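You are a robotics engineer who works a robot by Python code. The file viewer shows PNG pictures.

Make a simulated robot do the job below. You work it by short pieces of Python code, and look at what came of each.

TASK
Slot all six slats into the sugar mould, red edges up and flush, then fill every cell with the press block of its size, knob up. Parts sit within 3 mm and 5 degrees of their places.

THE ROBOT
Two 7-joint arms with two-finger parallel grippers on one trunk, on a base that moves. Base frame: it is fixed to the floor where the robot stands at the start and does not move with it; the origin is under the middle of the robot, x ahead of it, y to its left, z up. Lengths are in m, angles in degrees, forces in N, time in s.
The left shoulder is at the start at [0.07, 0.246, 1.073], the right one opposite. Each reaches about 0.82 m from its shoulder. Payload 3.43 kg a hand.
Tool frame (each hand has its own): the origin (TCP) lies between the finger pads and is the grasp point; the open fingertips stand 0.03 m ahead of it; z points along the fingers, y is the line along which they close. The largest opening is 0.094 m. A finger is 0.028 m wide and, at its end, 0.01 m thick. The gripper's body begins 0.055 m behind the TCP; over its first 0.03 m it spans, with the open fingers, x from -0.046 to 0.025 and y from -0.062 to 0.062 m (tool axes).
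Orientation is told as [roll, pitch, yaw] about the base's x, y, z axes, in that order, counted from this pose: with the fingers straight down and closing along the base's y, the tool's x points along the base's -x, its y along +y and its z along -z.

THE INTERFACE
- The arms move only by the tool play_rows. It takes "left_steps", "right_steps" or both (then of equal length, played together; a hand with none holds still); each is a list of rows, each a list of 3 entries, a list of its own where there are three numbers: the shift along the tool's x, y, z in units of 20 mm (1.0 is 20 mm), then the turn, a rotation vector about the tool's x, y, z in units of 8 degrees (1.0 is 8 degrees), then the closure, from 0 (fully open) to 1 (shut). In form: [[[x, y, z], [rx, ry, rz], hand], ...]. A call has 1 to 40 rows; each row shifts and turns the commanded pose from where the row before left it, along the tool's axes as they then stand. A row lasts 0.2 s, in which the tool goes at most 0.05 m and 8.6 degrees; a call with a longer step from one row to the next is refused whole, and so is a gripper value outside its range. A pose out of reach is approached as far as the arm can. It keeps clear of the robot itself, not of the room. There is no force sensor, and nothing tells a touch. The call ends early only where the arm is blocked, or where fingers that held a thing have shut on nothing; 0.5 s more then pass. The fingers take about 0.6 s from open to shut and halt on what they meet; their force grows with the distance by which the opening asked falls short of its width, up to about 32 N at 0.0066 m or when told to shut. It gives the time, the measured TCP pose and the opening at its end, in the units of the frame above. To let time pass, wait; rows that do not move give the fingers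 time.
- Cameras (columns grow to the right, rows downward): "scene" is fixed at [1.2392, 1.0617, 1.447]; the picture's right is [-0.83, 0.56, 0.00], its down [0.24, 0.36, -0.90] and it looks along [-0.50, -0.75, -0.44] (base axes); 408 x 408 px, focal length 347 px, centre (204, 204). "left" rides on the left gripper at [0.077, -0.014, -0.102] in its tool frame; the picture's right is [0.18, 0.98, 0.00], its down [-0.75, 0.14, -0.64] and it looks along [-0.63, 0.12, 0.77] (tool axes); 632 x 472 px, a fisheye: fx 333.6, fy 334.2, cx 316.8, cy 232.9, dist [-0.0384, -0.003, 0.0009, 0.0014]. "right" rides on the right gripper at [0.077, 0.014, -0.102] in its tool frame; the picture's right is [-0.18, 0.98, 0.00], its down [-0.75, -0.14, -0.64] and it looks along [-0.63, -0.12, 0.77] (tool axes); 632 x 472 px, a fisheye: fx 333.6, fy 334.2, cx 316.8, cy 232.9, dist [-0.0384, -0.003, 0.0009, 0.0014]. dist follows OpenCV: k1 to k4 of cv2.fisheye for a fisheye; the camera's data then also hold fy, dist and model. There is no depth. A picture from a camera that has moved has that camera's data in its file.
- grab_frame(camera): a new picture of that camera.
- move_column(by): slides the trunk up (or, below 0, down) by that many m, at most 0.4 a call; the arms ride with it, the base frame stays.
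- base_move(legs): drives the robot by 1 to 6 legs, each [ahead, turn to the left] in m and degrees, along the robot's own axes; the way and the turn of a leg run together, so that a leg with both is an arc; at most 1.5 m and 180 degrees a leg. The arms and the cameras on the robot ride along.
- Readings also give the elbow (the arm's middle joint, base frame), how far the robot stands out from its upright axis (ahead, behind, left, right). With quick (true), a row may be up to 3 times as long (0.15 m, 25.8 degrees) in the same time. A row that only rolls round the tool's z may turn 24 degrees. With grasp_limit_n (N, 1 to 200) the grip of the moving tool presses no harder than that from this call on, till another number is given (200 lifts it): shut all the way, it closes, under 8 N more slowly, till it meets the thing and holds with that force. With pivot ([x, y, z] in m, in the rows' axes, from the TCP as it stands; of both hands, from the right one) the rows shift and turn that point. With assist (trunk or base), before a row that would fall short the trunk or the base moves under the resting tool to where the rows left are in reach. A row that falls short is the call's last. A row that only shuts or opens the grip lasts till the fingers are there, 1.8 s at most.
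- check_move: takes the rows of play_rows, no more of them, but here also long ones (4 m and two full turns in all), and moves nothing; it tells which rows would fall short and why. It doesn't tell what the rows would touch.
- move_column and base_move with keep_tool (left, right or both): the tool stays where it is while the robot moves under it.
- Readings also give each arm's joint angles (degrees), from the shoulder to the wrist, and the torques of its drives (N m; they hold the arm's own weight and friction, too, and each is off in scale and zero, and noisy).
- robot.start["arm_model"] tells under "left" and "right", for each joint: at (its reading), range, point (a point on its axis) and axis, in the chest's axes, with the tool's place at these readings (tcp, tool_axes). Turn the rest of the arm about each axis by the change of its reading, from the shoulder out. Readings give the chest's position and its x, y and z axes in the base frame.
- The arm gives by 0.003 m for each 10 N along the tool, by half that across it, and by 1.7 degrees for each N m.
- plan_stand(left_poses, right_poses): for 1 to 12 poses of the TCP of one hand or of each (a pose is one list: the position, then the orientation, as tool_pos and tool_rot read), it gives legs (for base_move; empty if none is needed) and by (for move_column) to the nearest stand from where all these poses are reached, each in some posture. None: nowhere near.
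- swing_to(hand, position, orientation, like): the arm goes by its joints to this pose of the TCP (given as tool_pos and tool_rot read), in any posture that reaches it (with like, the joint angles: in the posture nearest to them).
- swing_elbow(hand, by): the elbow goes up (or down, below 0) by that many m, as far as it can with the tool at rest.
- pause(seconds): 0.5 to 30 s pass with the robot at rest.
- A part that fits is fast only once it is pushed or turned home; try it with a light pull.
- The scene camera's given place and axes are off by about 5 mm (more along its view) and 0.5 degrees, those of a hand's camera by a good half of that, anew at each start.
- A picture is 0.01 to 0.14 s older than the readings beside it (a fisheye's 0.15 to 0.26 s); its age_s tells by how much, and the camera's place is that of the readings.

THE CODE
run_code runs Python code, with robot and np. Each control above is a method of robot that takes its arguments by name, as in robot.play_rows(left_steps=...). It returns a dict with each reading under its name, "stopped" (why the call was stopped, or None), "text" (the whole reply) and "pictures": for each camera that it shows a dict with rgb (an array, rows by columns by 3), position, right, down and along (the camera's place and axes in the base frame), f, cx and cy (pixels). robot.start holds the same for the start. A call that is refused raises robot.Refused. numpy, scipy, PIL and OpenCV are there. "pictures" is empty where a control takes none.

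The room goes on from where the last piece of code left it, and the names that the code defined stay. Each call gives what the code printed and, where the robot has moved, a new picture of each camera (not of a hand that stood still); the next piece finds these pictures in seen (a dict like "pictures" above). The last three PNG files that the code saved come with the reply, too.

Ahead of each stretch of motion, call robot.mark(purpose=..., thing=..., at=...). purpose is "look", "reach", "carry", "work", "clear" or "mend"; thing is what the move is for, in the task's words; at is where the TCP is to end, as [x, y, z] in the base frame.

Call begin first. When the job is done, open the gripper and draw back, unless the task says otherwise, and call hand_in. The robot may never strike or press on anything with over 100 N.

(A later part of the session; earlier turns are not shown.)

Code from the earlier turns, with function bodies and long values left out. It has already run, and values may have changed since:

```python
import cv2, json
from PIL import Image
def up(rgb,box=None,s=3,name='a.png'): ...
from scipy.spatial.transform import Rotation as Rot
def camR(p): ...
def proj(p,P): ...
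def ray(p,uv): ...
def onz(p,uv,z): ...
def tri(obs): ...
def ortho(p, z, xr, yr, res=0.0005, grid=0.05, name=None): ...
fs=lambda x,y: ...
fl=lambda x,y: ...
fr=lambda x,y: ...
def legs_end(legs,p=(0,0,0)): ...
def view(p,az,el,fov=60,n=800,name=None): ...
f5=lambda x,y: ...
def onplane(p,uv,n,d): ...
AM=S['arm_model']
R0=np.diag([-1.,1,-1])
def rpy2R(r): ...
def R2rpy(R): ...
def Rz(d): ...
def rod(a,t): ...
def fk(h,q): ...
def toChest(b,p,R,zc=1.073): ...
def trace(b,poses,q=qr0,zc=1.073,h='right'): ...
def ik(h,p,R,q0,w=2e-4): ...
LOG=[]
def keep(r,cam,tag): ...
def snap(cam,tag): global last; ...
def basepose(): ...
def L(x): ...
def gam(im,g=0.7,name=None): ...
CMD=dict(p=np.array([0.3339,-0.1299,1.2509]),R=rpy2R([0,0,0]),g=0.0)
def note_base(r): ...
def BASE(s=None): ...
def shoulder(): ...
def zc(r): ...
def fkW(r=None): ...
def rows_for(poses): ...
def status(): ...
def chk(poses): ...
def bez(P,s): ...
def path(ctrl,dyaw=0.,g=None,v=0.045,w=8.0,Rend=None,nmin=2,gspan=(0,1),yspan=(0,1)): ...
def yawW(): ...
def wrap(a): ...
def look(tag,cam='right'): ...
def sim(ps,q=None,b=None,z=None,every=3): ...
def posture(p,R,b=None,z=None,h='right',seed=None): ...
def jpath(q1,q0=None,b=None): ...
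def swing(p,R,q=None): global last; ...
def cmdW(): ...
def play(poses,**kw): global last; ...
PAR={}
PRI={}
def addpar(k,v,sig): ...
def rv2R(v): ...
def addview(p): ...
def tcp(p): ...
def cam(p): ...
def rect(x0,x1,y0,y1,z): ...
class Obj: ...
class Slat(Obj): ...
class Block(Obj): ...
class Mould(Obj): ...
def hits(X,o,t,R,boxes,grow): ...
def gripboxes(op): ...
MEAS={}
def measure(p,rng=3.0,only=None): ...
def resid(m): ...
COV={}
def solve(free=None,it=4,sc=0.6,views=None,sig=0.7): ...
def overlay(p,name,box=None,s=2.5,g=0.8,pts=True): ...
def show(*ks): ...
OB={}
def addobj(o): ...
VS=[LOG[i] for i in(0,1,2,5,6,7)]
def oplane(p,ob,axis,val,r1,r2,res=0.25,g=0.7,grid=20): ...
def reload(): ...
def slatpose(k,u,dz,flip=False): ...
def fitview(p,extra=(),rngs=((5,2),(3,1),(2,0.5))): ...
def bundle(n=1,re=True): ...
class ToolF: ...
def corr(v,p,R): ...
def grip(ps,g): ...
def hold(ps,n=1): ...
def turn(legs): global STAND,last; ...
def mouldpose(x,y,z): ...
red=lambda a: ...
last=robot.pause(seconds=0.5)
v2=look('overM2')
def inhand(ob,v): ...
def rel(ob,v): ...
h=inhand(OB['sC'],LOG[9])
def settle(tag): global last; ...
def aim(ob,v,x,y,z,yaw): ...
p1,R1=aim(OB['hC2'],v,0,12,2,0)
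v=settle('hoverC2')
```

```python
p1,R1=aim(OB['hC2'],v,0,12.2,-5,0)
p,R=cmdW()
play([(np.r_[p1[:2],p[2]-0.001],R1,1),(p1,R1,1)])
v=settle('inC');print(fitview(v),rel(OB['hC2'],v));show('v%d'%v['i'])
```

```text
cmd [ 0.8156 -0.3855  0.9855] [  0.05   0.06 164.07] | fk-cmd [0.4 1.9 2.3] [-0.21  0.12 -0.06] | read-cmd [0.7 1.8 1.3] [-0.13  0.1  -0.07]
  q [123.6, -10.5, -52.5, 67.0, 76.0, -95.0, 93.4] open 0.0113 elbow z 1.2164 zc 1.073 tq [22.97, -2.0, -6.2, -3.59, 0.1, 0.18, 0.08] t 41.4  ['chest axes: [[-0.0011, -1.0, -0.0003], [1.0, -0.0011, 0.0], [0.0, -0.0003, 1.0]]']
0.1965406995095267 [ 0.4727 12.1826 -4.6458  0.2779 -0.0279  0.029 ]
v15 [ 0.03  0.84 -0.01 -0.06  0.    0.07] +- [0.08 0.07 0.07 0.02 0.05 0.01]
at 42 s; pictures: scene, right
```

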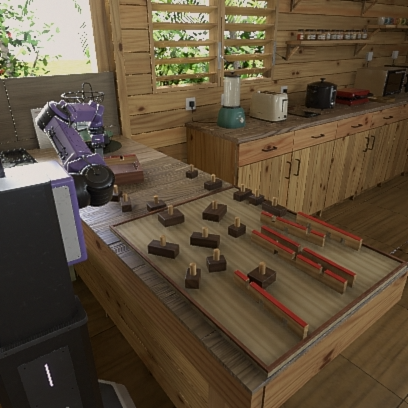

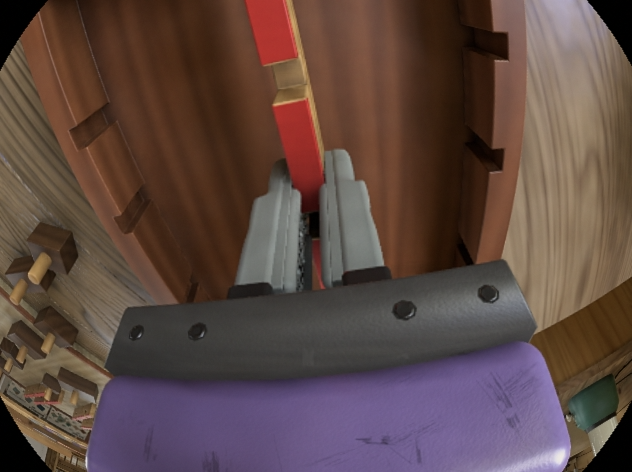

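```python
p1,R1=aim(OB['hC2'],v,0.2,12.1,-37,0)
play(path([p1],v=0.014))
v=settle('homeC');print(fitview(v),rel(OB['hC2'],v));show('v%d'%v['i']);overlay(v,'r.png')
```

```text
cmd [ 0.8158 -0.3857  0.9531] [  0.05   0.06 164.07] | fk-cmd [-0.9  1.5  3.7] [-0.07  0.07 -0.12] | read-cmd [-0.2  3.5  1.3] [-0.13  0.1  -0.07]
  q [121.2, -10.5, -51.6, 68.4, 75.6, -90.8, 90.9] open 0.0113 elbow z 1.2076 zc 1.073 tq [21.4, -1.66, -5.94, -3.66, 0.06, 0.7, 0.1] t 43.1  ['chest axes: [[-0.0012, -1.0, 0.0004], [1.0, -0.0012, -0.0004], [0.0004, 0.0004, 1.0]]']
0.24230644525177292 [  0.6077  12.2393 -35.1662   0.1496   0.1054   0.086 ]
v16 [ 0.39 -0.07  0.28 -0.04  0.03  0.08] +- [0.06 0.06 0.07 0.02 0.05 0.02]
at 44 s; pictures: scene, right, r.png
```

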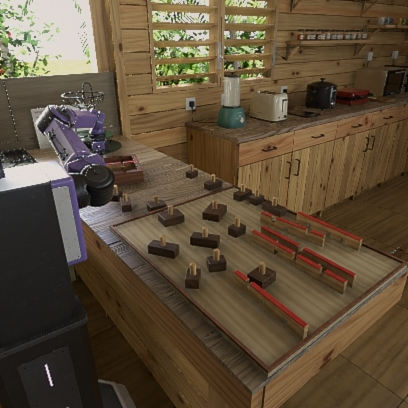

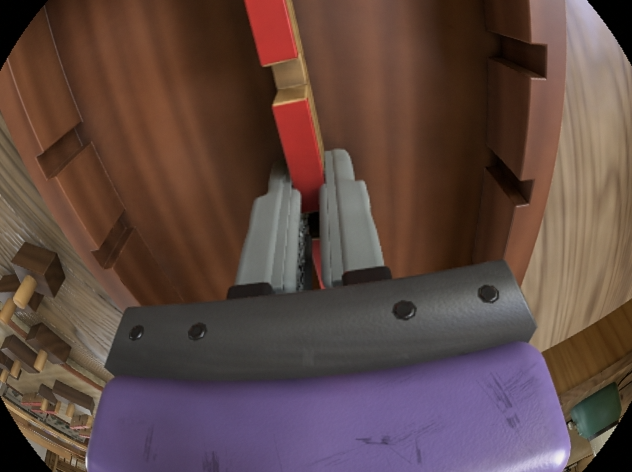

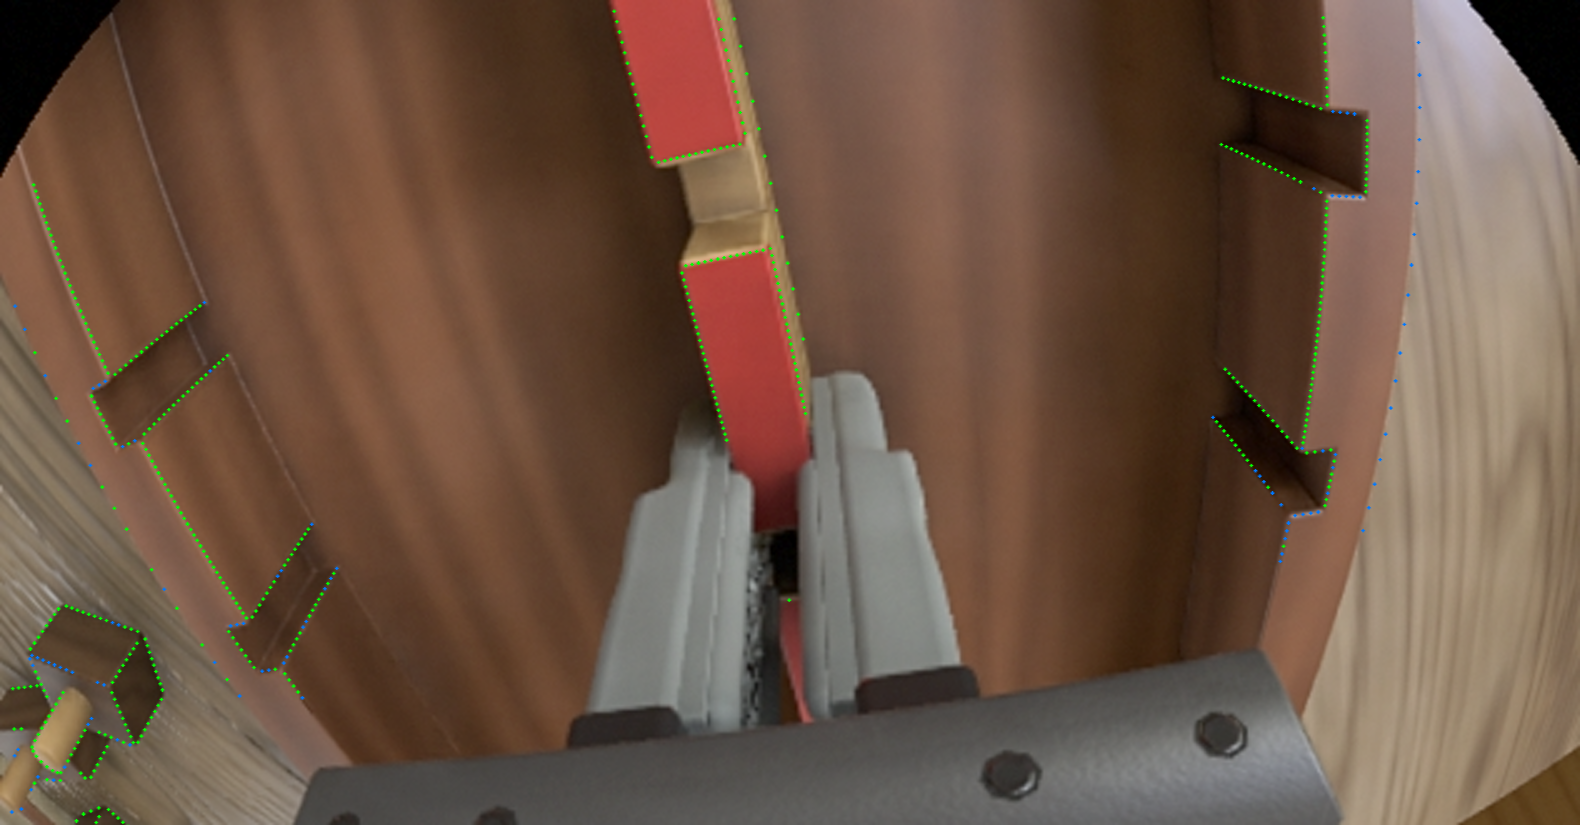

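```python
def margin(p,yaw,b,z=None):
    q,e=posture(np.array(p),rpy2R([0,0,yaw]),b,z);lo,hi=np.array(AM['right']['range']).T;pts=fk('right',q)[2]
    m=np.minimum(q-lo,hi-q);return 'e%4.1f m%3.0f(j%d) r%.3f ez%.2f j7 %4.0f'%(e*1e3,m.min(),m.argmin()+1,np.linalg.norm(pts[5]-pts[1]),pts[3][2]+(z or zc(last)),q[6])
b=BASE();my=PAR['m'][2]
for k,u,flip,(mx,myy,ro) in (('sB',-18,0,(-54,-18,90)),('sE',0,0,(0,-60,0)),('sF',-20,0,(90,-20,90)),('sD',0,0,(0,60,0)),('sA',-22,0,(6,-22,90))):
    gp,gy=slatpose(k,u,5,flip);print(k,gp,gy)
    for h in (228,238,246,254,262,272,280):
        print('  ',h,margin(gp+[0,0,0.06],gy,(b[0],b[1],h)),' | ',margin(mouldpose(mx,myy,60),my+ro,(b[0],b[1],h)))
```

```text
sB [0.5032 0.4639 0.9476] -77.95160265068743
   228 e 0.0 m 18(j1) r0.539 ez1.28 j7 -103  |  e69.3 m  1(j2) r0.626 ez1.13 j7   50
   238 e 0.0 m 17(j1) r0.537 ez1.27 j7 -112  |  e32.4 m  6(j2) r0.627 ez1.13 j7   48
   246 e 0.0 m 16(j1) r0.544 ez1.26 j7 -118  |  e 2.7 m 10(j4) r0.627 ez1.13 j7   53
   254 e 0.0 m 14(j1) r0.557 ez1.23 j7 -123  |  e 0.0 m 20(j2) r0.595 ez1.23 j7   36
   262 e 1.3 m  1(j1) r0.576 ez1.19 j7 -123  |  e 0.0 m 25(j2) r0.562 ez1.27 j7   30
   272 e79.6 m  1(j1) r0.531 ez1.22 j7 -134  |  e 0.0 m 23(j1) r0.522 ez1.30 j7   26
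   280 e 9.4 m  9(j4) r0.627 ez1.13 j7 -100  |  e 0.0 m 18(j1) r0.494 ez1.31 j7   16
sE [0.622  0.5653 0.9476] 94.13189757335374
   228 e 0.0 m 17(j1) r0.475 ez1.30 j7   56  |  e31.5 m  2(j2) r0.627 ez1.13 j7  135
   238 e 0.0 m 16(j1) r0.486 ez1.28 j7   48  |  e 0.1 m 14(j2) r0.620 ez1.17 j7  133
   246 e 0.0 m 14(j1) r0.502 ez1.26 j7   44  |  e 0.0 m 19(j2) r0.586 ez1.24 j7  122
   254 e 0.1 m  5(j3) r0.524 ez1.22 j7   42  |  e 0.0 m 23(j2) r0.552 ez1.28 j7  115
   262 e54.8 m  1(j1) r0.502 ez1.24 j7   38  |  e 0.0 m 23(j1) r0.519 ez1.30 j7  112
   272 e 0.0 m 13(j2) r0.589 ez1.21 j7   52  |  e 0.0 m 17(j1) r0.482 ez1.32 j7   99
   280 e 0.1 m  6(j2) r0.623 ez1.15 j7   65  |  e 0.0 m 17(j1) r0.457 ez1.32 j7   89
sF [0.7945 0.6688 0.9476] -89.3058771289035
   228 e 0.0 m 15(j1) r0.430 ez1.30 j7 -155  |  e68.5 m  8(j2) r0.627 ez1.13 j7   32
   238 e 0.0 m  9(j1) r0.458 ez1.27 j7 -160  |  e31.5 m  9(j4) r0.627 ez1.13 j7   34
   246 e27.2 m  1(j1) r0.464 ez1.27 j7 -160  |  e 2.4 m 10(j4) r0.627 ez1.14 j7   33
   254 e95.9 m  1(j1) r0.442 ez1.28 j7 -158  |  e 0.0 m 30(j2) r0.597 ez1.23 j7   21
   262 e 0.0 m 12(j2) r0.550 ez1.23 j7 -153  |  e 0.0 m 32(j1) r0.566 ez1.26 j7   16
   272 e 0.0 m  5(j2) r0.593 ez1.18 j7 -145  |  e 0.0 m 22(j1) r0.533 ez1.29 j7   10
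   280 e23.5 m  1(j2) r0.601 ez1.13 j7 -138  |  e 0.0 m 19(j1) r0.512 ez1.30 j7    0
sD [0.5821 0.5624 0.9476] -85.88872054636747
   228 e 0.0 m 17(j1) r0.506 ez1.29 j7 -117  |  e131.3 m  1(j2) r0.627 ez1.12 j7  125
   238 e 0.0 m 16(j1) r0.515 ez1.27 j7 -125  |  e94.4 m  9(j4) r0.627 ez1.12 j7  128
   246 e 0.0 m 14(j1) r0.530 ez1.24 j7 -129  |  e64.7 m  9(j4) r0.627 ez1.13 j7  129
   254 e 0.1 m  4(j3) r0.550 ez1.20 j7 -130  |  e35.6 m  9(j4) r0.627 ez1.13 j7  129
   262 e55.9 m  1(j1) r0.523 ez1.23 j7 -136  |  e 7.7 m  9(j4) r0.627 ez1.13 j7  130
   272 e 0.1 m 13(j2) r0.613 ez1.18 j7 -117  |  e 0.0 m 40(j2) r0.598 ez1.22 j7  117
   280 e16.1 m  4(j2) r0.627 ez1.13 j7 -104  |  e 0.0 m 31(j1) r0.573 ez1.26 j7  111
sA [0.4261 0.4932 0.9476] 94.16054714793701
   228 e 0.1 m 27(j4) r0.619 ez1.18 j7  103  |  e63.0 m  2(j2) r0.627 ez1.13 j7   39
   238 e 0.1 m 18(j1) r0.618 ez1.18 j7   94  |  e26.1 m  9(j4) r0.627 ez1.13 j7   43
   246 e 0.1 m 17(j1) r0.624 ez1.15 j7   93  |  e 0.1 m 18(j2) r0.623 ez1.17 j7   39
   254 e16.3 m  1(j1) r0.619 ez1.15 j7   84  |  e 0.0 m 23(j2) r0.589 ez1.24 j7   28
   262 e57.9 m  1(j1) r0.593 ez1.17 j7   69  |  e 0.0 m 29(j2) r0.556 ez1.27 j7   24
   272 e129.8 m  1(j1) r0.553 ez1.20 j7   58  |  e 0.0 m 21(j1) r0.519 ez1.30 j7   19
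   280 e75.7 m  9(j4) r0.627 ez1.12 j7   84  |  e 0.0 m 18(j1) r0.494 ez1.31 j7    8
at 44 s; pictures: none, as the robot has not moved
```

```python
def loose(v): addview(v);PRI['v%d'%v['i']]=(np.zeros(6),np.array([3]*3+[0.3]*3));return v
def seat(k,hk,x,y,yaw,cls=None,name=None):
    """from the next picture on, the thing is in the mould"""
    i=len(LOG);OB[hk].i1=i;p=mouldpose(x,y,0)*1e3
    addpar('p'+k,[p[0],p[1],PAR['m'][2]+yaw,0,0,0],[1.5,1.5,1,3,1.5,1]);return addobj((cls or Slat)(name or k,'p'+k,'mould',i))
PAR['z'][2]=PAR['z'][0]+PAR['mdim'][5]-PAR['slat'][1];PRI['z']=(PAR['z'].copy(),np.array([10,10,0.2]))
def release(g,to,v=0.04):
    p,R=cmdW();ps=[(p,R,g)];CMD['g']=g
    play(ps+path([p+[0,0,0.07],p+np.array(to)],v=v))
p,R=cmdW()
robot.mark(purpose='clear',thing='first slat',at=(p+[-0.01,0.02,0.09]).tolist())
seat('C','hC2',0,12,0);release(0.66,[-0.01,0.02,0.09])
v=loose(look('afterC'));print(fitview(v,['pC'],((8,3),(5,2),(3,1),(2,0.5))),rel(OB['pC'],v));overlay(v,'m.png')
gp,gy=slatpose('sB',-18,5)
robot.mark(purpose='reach',thing='second slat (short, two notches on top)',at=gp.tolist())
turn([[0,252.5-BASE()[2]]])
p,R=cmdW();dy=(gy-yawW())%360;print(dy)
ps=path([(0.52,0.0,1.07),gp+[-0.01,-0.08,0.11],gp+[0,0,0.05]],dyaw=dy,yspan=(0,0.9));chk(ps+[(gp,ps[-1][1],0.66)]);sim(ps);
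```

```text
cmd [ 0.8058 -0.3657  1.0431] [  0.05   0.06 164.07] | fk-cmd [0.5 1.  0.9] [-0.14  0.11  0.02] | read-cmd [-0.8  2.7  2.8] [-0.22  0.13 -0.07]
  q [129.8, -9.8, -53.4, 67.2, 74.8, -101.5, 95.5] open 0.0324 elbow z 1.2438 zc 1.073 tq [22.31, -1.71, -5.46, -3.96, -0.1, -0.07, 0.1] t 45.3  ['chest axes: [[-0.0011, -1.0, 0.0], [1.0, -0.0011, -0.0001], [0.0001, 0.0, 1.0]]']
0.17560814507692235 [  0.6074  12.2152 -34.7873  -0.1236   0.0463   0.1963]
base [  1.2359   0.2047 252.7114]
cmd [ 0.657  -0.2106  1.0431] [  0.05   0.06 146.86] | fk-cmd [0.6 0.7 0.8] [-0.09  0.12 -0.01] | read-cmd [ 0.4  0.1 -0. ] [-0.15  0.05 -0.16]
  q [129.8, -9.7, -53.3, 67.1, 74.7, -101.5, 95.6] open 0.0324 elbow z 1.2446 zc 1.073 tq [21.32, -1.87, -5.61, -3.96, 0.02, -0.05, 0.03] t 47.1  []
135.1868430202785
21 rows: every row is in reach
0 [ 0.648 -0.196  1.045] [ 131.   -9.  -54.   69.   74. -101.   90.] 0.0000 elbow z 1.25
3 [ 0.599 -0.098  1.053] [137.  -4. -59.  79.  68. -97.  52.] 0.0000 elbow z 1.28
6 [0.563 0.008 1.056] [144.   2. -65.  87.  60. -92.  14.] 0.0000 elbow z 1.30
9 [0.536 0.118 1.055] [152.  10. -72.  90.  50. -87. -21.] 0.0000 elbow z 1.32
12 [0.517 0.229 1.049] [159.  19. -82.  88.  44. -85. -56.] 0.0000 elbow z 1.32
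15 [0.505 0.341 1.036] [163.  30. -94.  80.  45. -86. -92.] 0.0000 elbow z 1.30
18 [0.502 0.449 1.007] [ 165.   44. -110.   69.   55.  -89. -118.] 0.0000 elbow z 1.26
19 [0.503 0.464 0.998] [ 164.   47. -113.   68.   60.  -90. -120.] 0.0000 elbow z 1.25
at 47 s; pictures: scene, right, left, m.png
```

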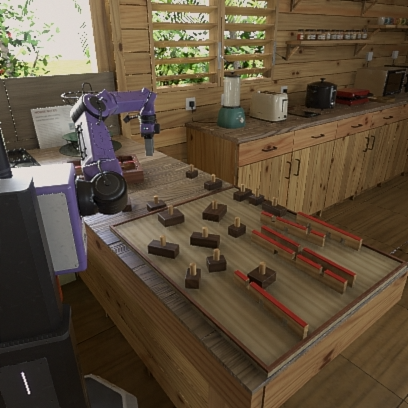

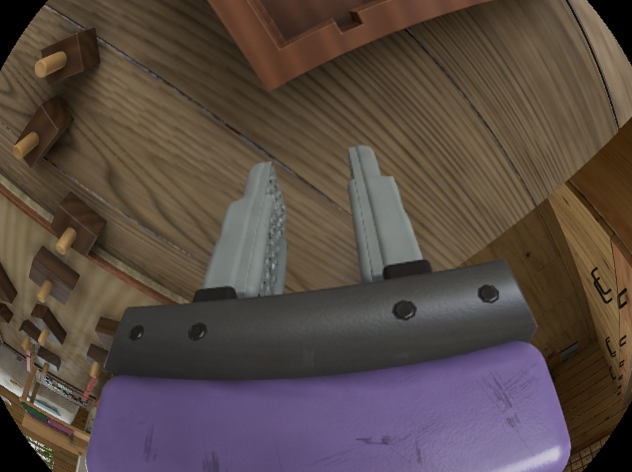

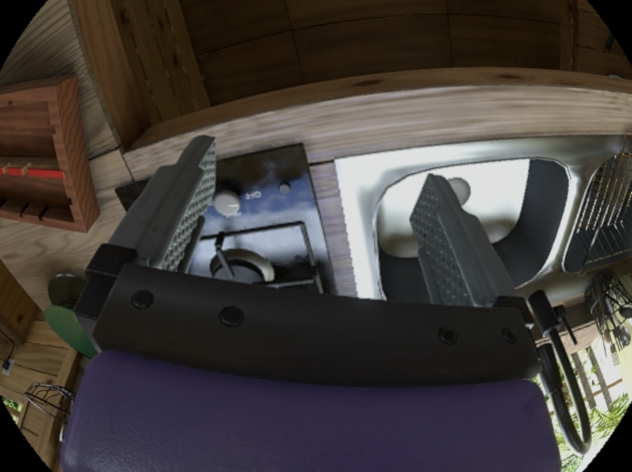

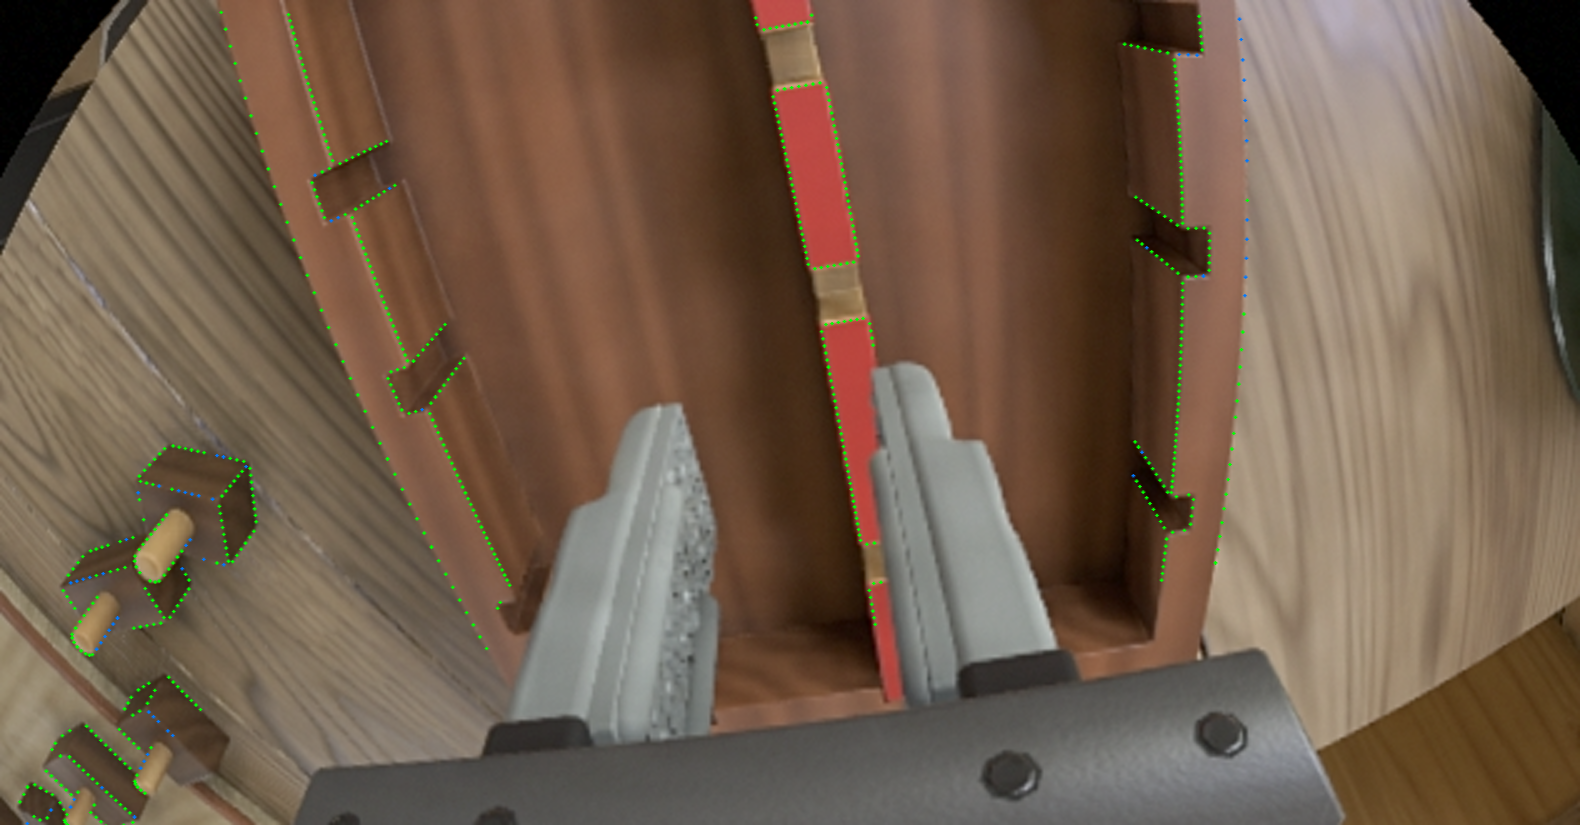

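```python
vl=loose(look('leftM','left'))
play(ps);v=settle('preB');print(fitview(v),bundle(1,False));show('v%d'%v['i'],'he_right','sB')
def err(v,p,R):
    t,Rt=tcp(v);print('target in tool',(Rt.T@(p-t)*1e3).round(2),np.degrees(Rot.from_matrix(Rt.T@R).as_rotvec()).round(2))
gp,gy=slatpose('sB',-18,5);gR=rpy2R([0,0,gy]);err(v,gp,gR);overlay(v,'r.png')
```

```text
cmd [0.5032 0.4639 0.9976] [  0.05   0.06 -77.95] | fk-cmd [ 0.9 -0.2 -0.2] [-0.13  0.03  0.04] | read-cmd [ 1.7 -1.8  0.2] [-0.07  0.04  0.05]
  q [154.3, 49.6, -115.1, 68.1, 72.7, -94.8, -123.3] open 0.0324 elbow z 1.2302 zc 1.073 tq [-1.56, -13.73, -5.62, -3.74, 0.03, 0.1, -0.02] t 51.8  ['chest axes: [[-0.2968, -0.9549, -0.0001], [0.9549, -0.2968, 0.0001], [-0.0001, -0.0001, 1.0]]']
0.13311486526831054 0.17140557816856586
v19 [-0.09 -0.09  0.48 -0.02  0.02 -0.02] +- [0.49 0.5  0.31 0.05 0.05 0.05]
he_right [-1.04 -0.75  0.05 -0.55 -0.01  0.05] +- [0.37 0.34 0.36 0.06 0.07 0.06]
sB [507.12 446.42 -77.93] +- [0.38 0.39 0.07]
target in tool [ 0.11 -1.01 49.96] [-0.02 -0.09 -0.05]
at 52 s; pictures: scene, right, r.png
```

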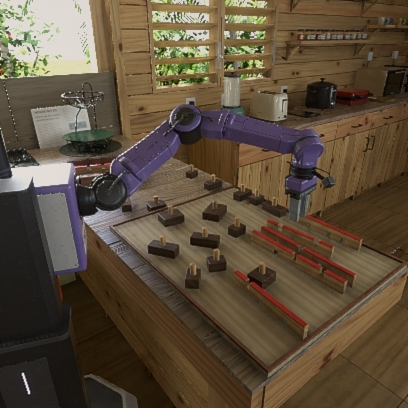

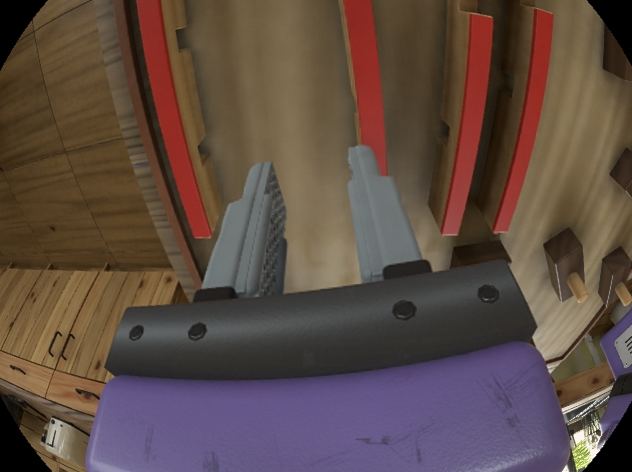

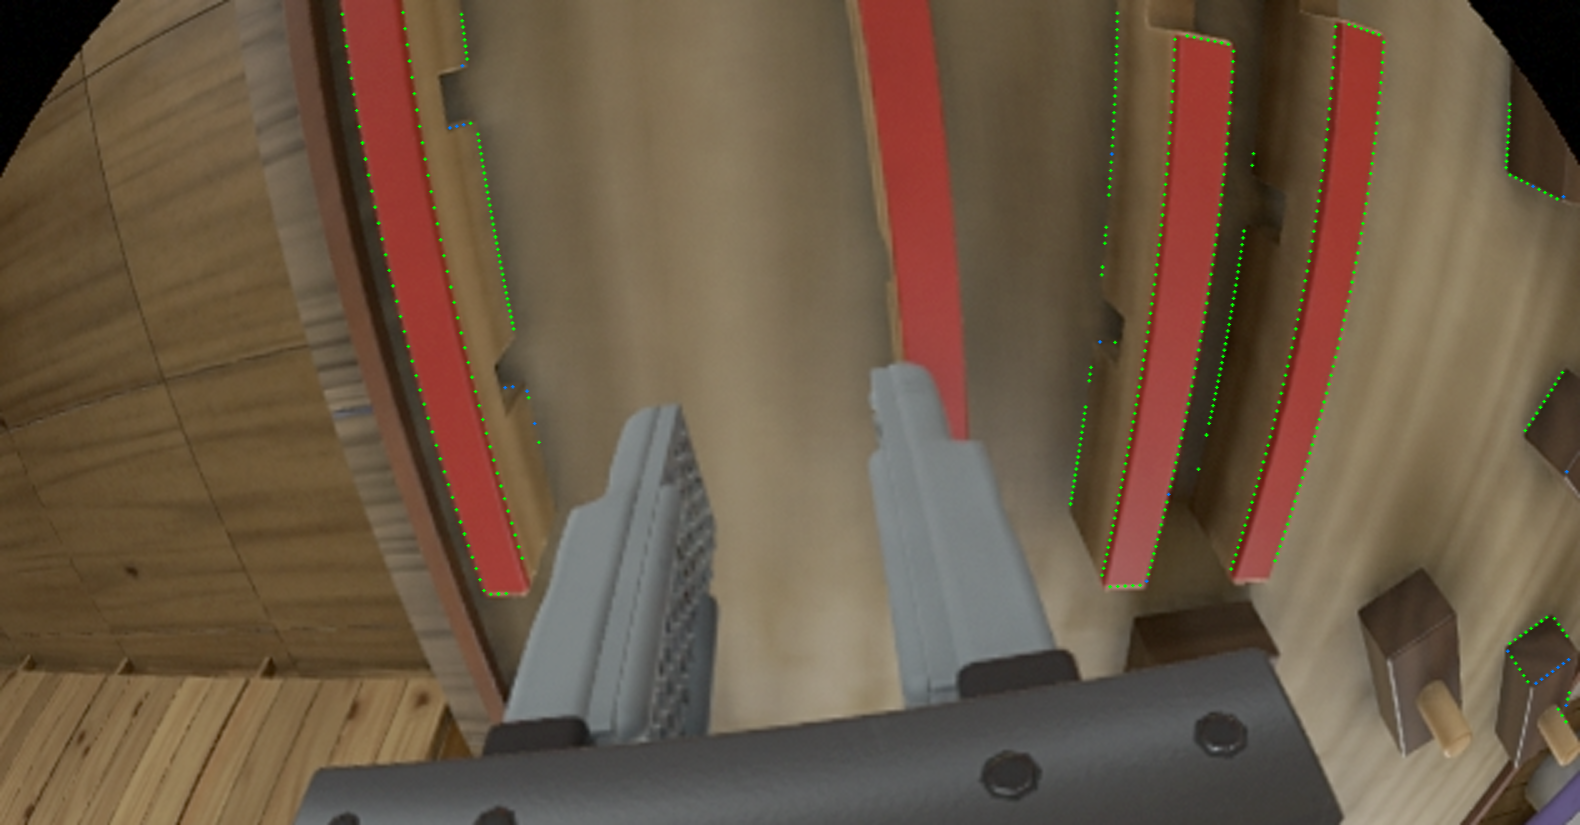

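```python
sc1=snap('scene','chkB');sc1['i']=len(LOG)-1
box=(235,175,375,300)
Image.fromarray(np.hstack([cv2.resize(gam(p['rgb'])[box[1]:box[3],box[0]:box[2]],None,fx=5.5,fy=5.5,interpolation=cv2.INTER_CUBIC) for p in(LOG[0],sc1)])).save('s.png')
overlay(LOG[10],'m.png',(0,200,250,380),5)
Image.fromarray(np.hstack([ortho(cam(p),0.9425,(0.38,0.68),(0.30,0.62),0.0004,0.05) for p in(LOG[7],v)])).save('r.png')
```

```text
at 52 s; pictures: s.png, m.png, r.png
```

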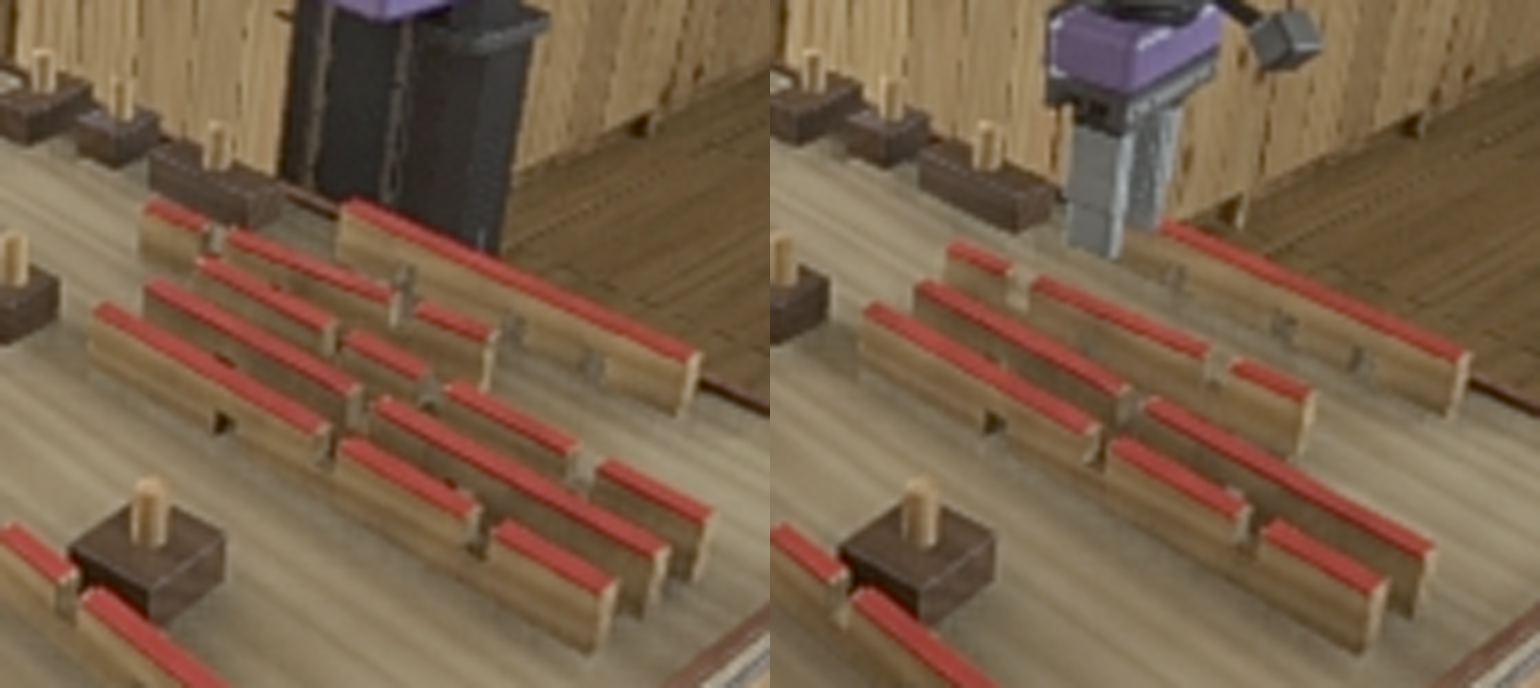

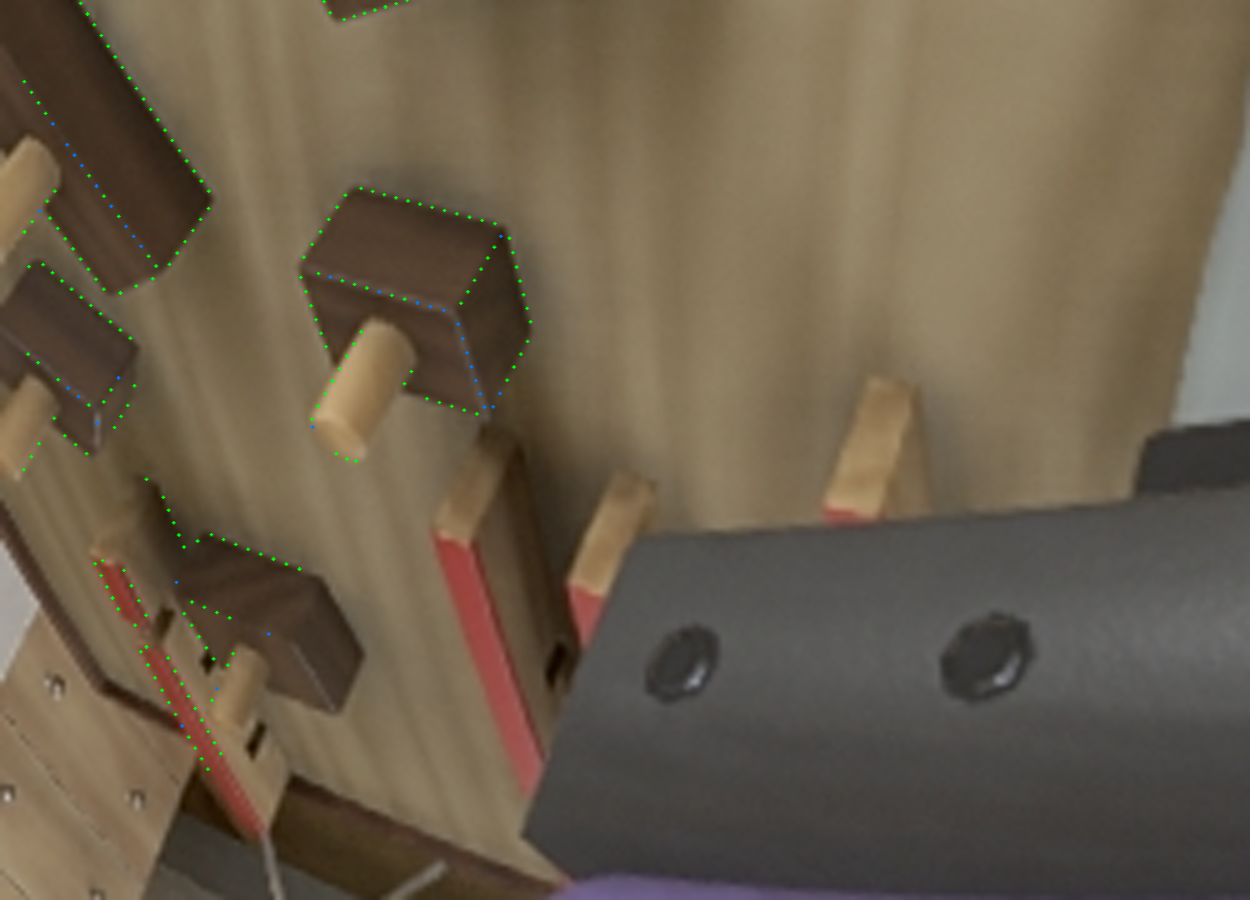

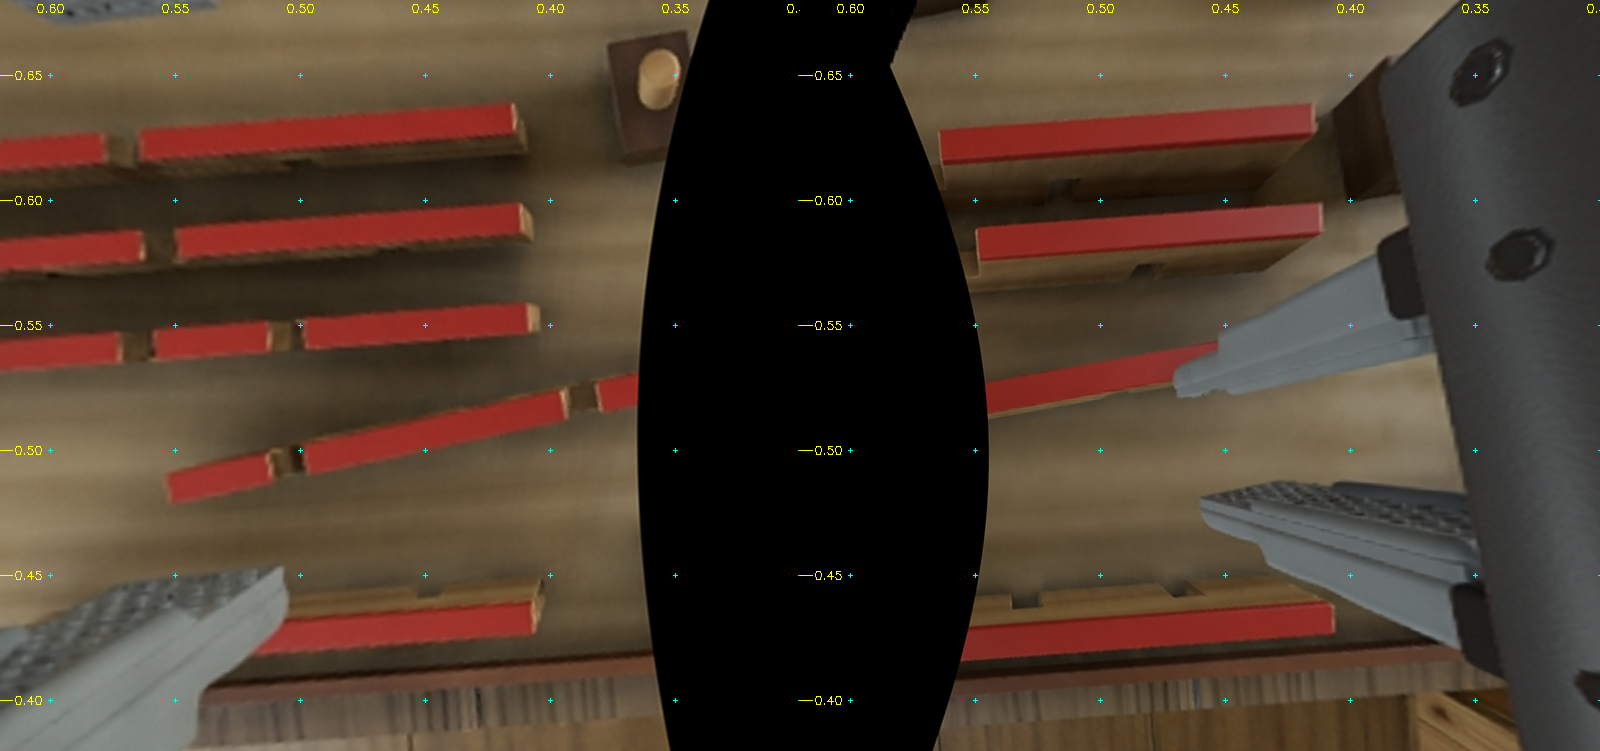

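```python
OB['sB'].i1=v['i'];addpar('sB2',[529.5,500,-80.5],20);addobj(Slat('B','sB2','tray',v['i']))
sc1['mask']=lambda u:(u[:,0]>140)&~((u[:,0]>280)&(u[:,0]<335)&(u[:,1]<224))
for rng,sc in((5,2),(3,1),(2,0.5),(2,0.5)):
    measure(v,rng);measure(sc1,min(rng,3));solve(free=['sB2'],sc=sc)
show('sB2');overlay(sc1,'s.png',(130,150,380,350),6)
def fitq(p):
    print({k[1]:(len(m['ei']),m['tot'],round(float(np.median(np.abs(resid(m)))),2)) for k,m in MEAS.items() if k[0]==p['i']})
fitq(sc1);fitq(v)
gp,gy=slatpose('sB2',-18,5);gR=rpy2R([0,0,gy]);err(v,gp,gR)
print(gp,margin(gp+[0,0,0.05],gy,BASE()),margin(gp,gy,BASE()))
FOFF=np.array([0,-0.0003,0])
p1,R1=corr(v,gp-gR@FOFF,gR);ps=path([p1+[0,0,0.05],p1+[0,0,0.036]],Rend=R1,v=0.03);chk(ps+[(p1,R1,0.66),(p1+[0,0,0.07],R1,0.66)]);
Image.fromarray(oplane(sc1,OB['sB2'],1,6,(-170,170),(-8,52),0.3)).save('m.png')
```

```text
sB2 [529.98 495.77 -79.84] +- [ 3.39 19.22  0.13]
{'b1': (19, 21, 0.31), 'b2': (25, 26, 0.34), 'b5': (26, 30, 0.23), 'b6': (27, 28, 0.31), 'b7': (19, 24, 0.24), 'b8': (31, 33, 0.19), 'b9': (40, 42, 0.33), 'b10': (43, 46, 0.15), 'b11': (24, 31, 0.21), 'b12': (39, 47, 0.21), 'b13': (46, 50, 0.18), 'b14': (29, 39, 0.15), 'b15': (25, 37, 0.27), 'b16': (38, 40, 0.28), 'sD': (76, 76, 0.13), 'sE': (105, 105, 0.15), 'sA': (42, 43, 0.25), 'sF': (82, 89, 0.18), 'm': (5, 7, 1.31), 'sB2': (43, 50, 0.1)}
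{'b13': (21, 23, 0.24), 'b14': (12, 31, 0.1), 'b16': (21, 21, 0.24), 'sD': (184, 195, 0.14), 'sE': (158, 187, 0.07), 'sA': (134, 148, 0.18), 'sB2': (119, 120, 0.15)}
target in tool [43.6  32.23 50.01] [-0.03 -0.09  1.86]
[0.5268 0.5135 0.9474] e 0.0 m 14(j1) r0.557 ez1.21 j7 -127 e 0.0 m 14(j1) r0.549 ez1.20 j7 -131
6 rows: every row is in reach
at 52 s; pictures: scene, s.png, m.png
```

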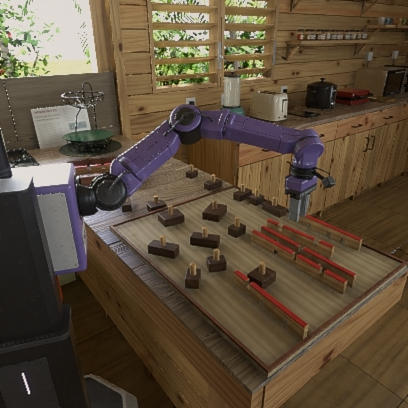

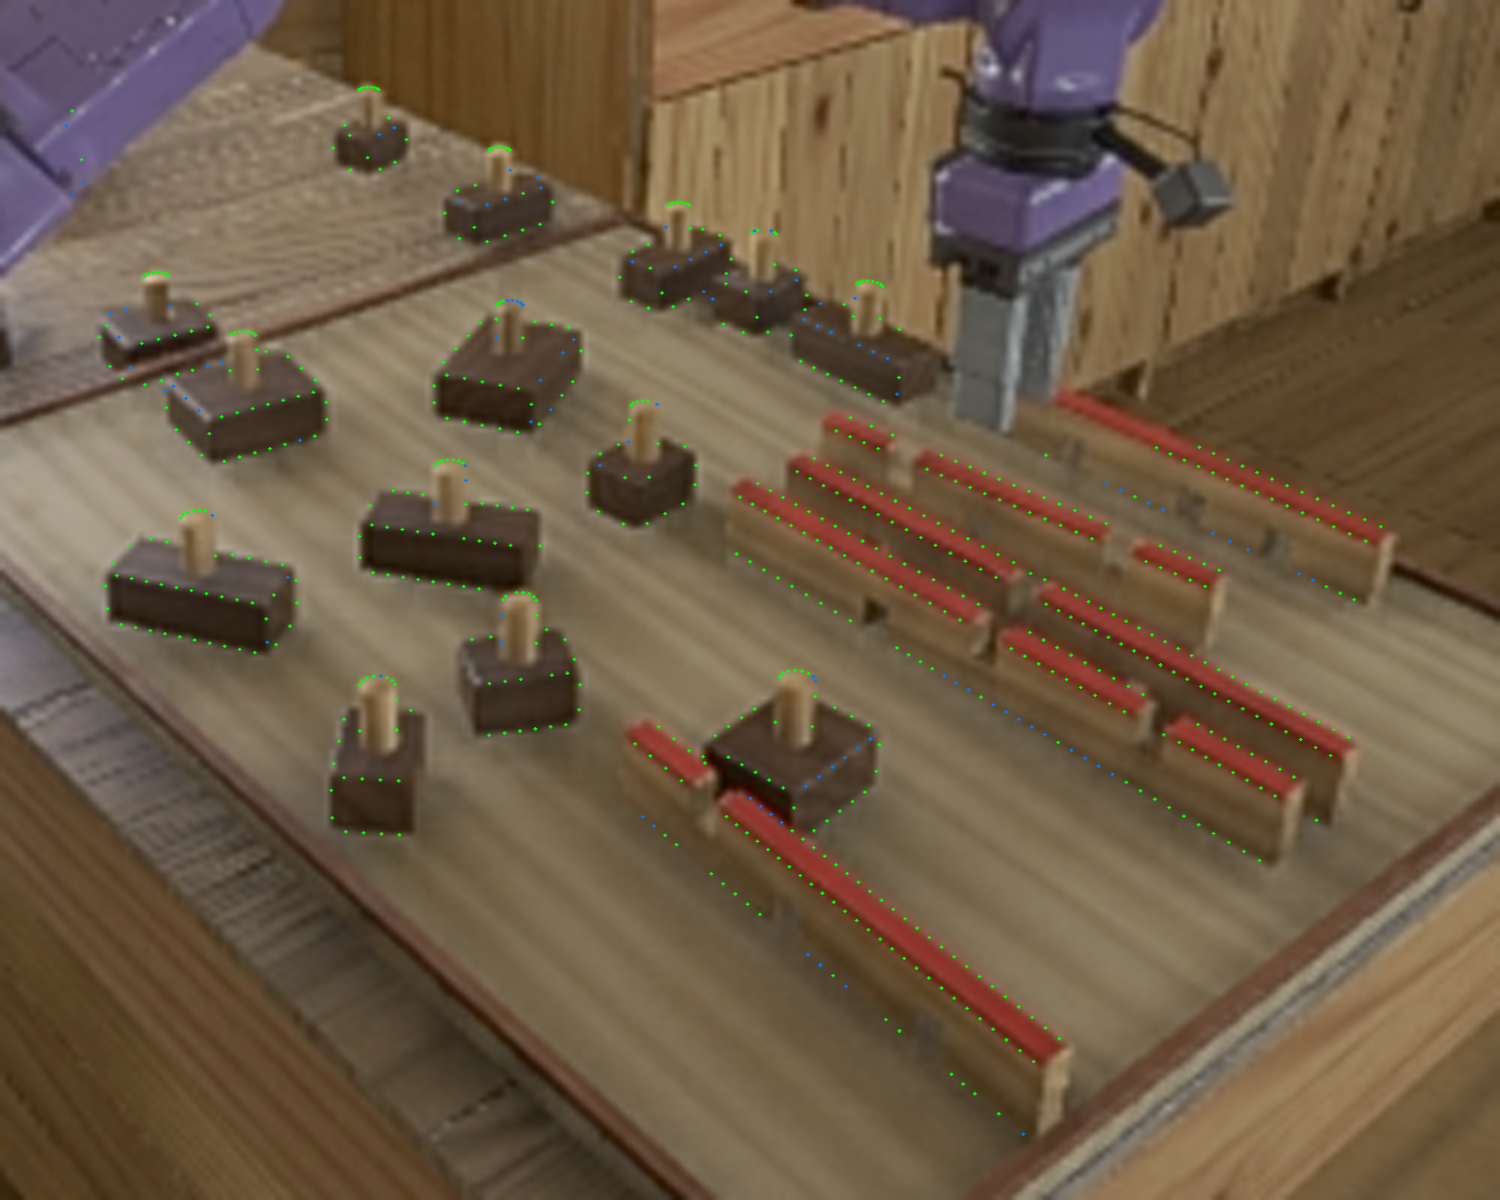

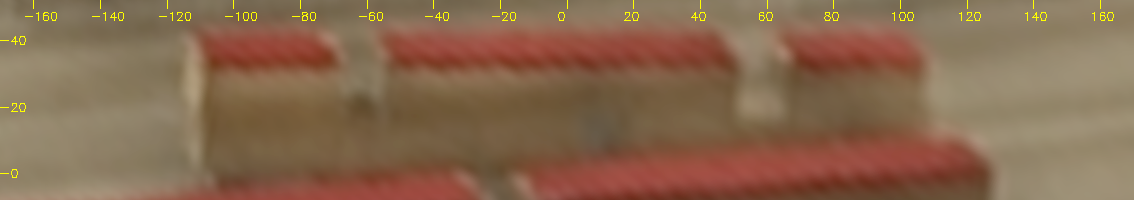

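```python
PAR['sB2'][:2]+=-1.0*Rz(PAR['sB2'][2])[:2,0];PRI['sB2']=(PAR['sB2'].copy(),np.ones(3)*5)
gp,gy=slatpose('sB2',-18,5);gR=rpy2R([0,0,gy])
robot.mark(purpose='reach',thing='second slat, at its new place',at=gp.tolist())
p1,R1=corr(v,gp-gR@FOFF,gR);play(path([p1+[0,0,0.05],p1+[0,0,0.04]],Rend=R1,v=0.03))
v=settle('preB2');print(fitview(v,['sB2']));show('sB2');fitq(v)
def good(v,k,n=60,e=0.35):
    m=MEAS.get((v['i'],k));return m is not None and len(m['ei'])>=n and len(m['ei'])>0.55*m['tot'] and np.median(np.abs(resid(m)))<e
assert good(v,'sB2') and COV['sB2'][1]<1
def take_slat(k,name,u,v):
    gp,gy=slatpose(k,u,5);gR=rpy2R([0,0,gy]);err(v,gp,gR)
    p1,R1=corr(v,gp-gR@FOFF,gR);play(path([p1],Rend=R1,v=0.025))
    play(grip([],1.0));v=look('grip'+name);print(fitview(v));fitq(v)
    h=inhand(OB[k],v);OB[k].i1=v['i'];MEAS.pop((v['i'],k),None)
    addpar('h'+name,[h[0],-0.3,h[2],0,h[4],0],[0.5,1,0.3,0.3,0.15,0.5]);addobj(Slat(name,'h'+name,'hand',v['i'],v['i']+1))
    print(fitview(v,['h'+name]),'expected',h);show('h'+name,'v%d'%v['i'])
    addpar('h'+name+'2',PAR['h'+name],[0.5,1,0.3,0.3,0.15,0.5]);addobj(Slat(name,'h'+name+'2','hand',v['i']+1));return v
v=take_slat('sB2','B',-18,v);overlay(v,'r.png')
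```

```text
cmd [0.5257 0.5144 0.9877] [  0.08  -0.02 -79.82] | fk-cmd [2.7 1.4 0.4] [-0.16 -0.09 -0.15] | read-cmd [2.8 0.1 1.2] [-0.2   0.14 -0.08]
  q [154.6, 56.6, -125.2, 66.3, 82.7, -98.9, -128.0] open 0.0324 elbow z 1.207 zc 1.073 tq [-2.61, -13.73, -6.92, -3.61, 0.01, -0.08, 0.1] t 53.7  ['chest axes: [[-0.2969, -0.9549, -0.0001], [0.9549, -0.2969, 0.0001], [-0.0001, -0.0001, 1.0]]']
0.17592427879429284
sB2 [529.85 496.47 -79.9 ] +- [0.05 0.12 0.06]
{'b14': (53, 76, 0.34), 'b16': (77, 95, 0.38), 'sD': (145, 148, 0.13), 'sE': (168, 189, 0.11), 'sA': (167, 188, 0.29), 'sB2': (250, 261, 0.18)}
target in tool [-0.98 -1.46 40.81] [ 0.02  0.13 -0.06]
cmd [0.5248 0.5131 0.9469] [  0.05   0.1  -79.75] | fk-cmd [ 1.1  2.  -0.2] [-0.31 -0.1  -0.21] | read-cmd [0.2 1.8 0. ] [-0.31  0.   -0.15]
  q [152.4, 59.1, -120.6, 68.1, 81.3, -92.7, -131.2] open 0.0324 elbow z 1.193 zc 1.073 tq [-3.65, -13.83, -6.46, -2.92, -0.1, 0.05, -0.04] t 55.4  ['chest axes: [[-0.2969, -0.9549, -0.0001], [0.9549, -0.2969, 0.0002], [-0.0002, 0.0, 1.0]]']
cmd [0.5248 0.5131 0.9469] [  0.05   0.1  -79.75] | fk-cmd [1.  1.8 0.6] [-0.23 -0.1  -0.15] | read-cmd [1.1 0.6 0.2] [-0.21  0.02 -0.15]
  q [152.4, 59.0, -120.6, 68.1, 81.2, -92.7, -131.2] open 0.011 elbow z 1.193 zc 1.073 tq [-3.15, -13.32, -5.93, -2.88, -0.01, 0.17, 0.11] t 56.1  ['chest axes: [[-0.2968, -0.9549, -0.0003], [0.9549, -0.2968, -0.0003], [0.0003, -0.0004, 1.0]]']
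0.31685761812675284
{'b14': (22, 23, 0.18), 'b16': (33, 33, 0.12), 'sD': (125, 146, 0.28), 'sE': (142, 161, 0.11), 'sA': (141, 174, 0.66), 'sB2': (149, 150, 0.58)}
0.12772501621086083 expected [ 18.5626   0.0293 -40.3951   0.0426   0.0675   0.1345]
hB [ 18.9   -0.48 -40.39  -0.19   0.1   -0.04] +- [0.16 0.15 0.26 0.15 0.14 0.11]
v22 [ 0.97  0.69  0.47 -0.03  0.1  -0.06] +- [0.06 0.07 0.07 0.05 0.03 0.03]
at 56 s; pictures: scene, right, r.png
```

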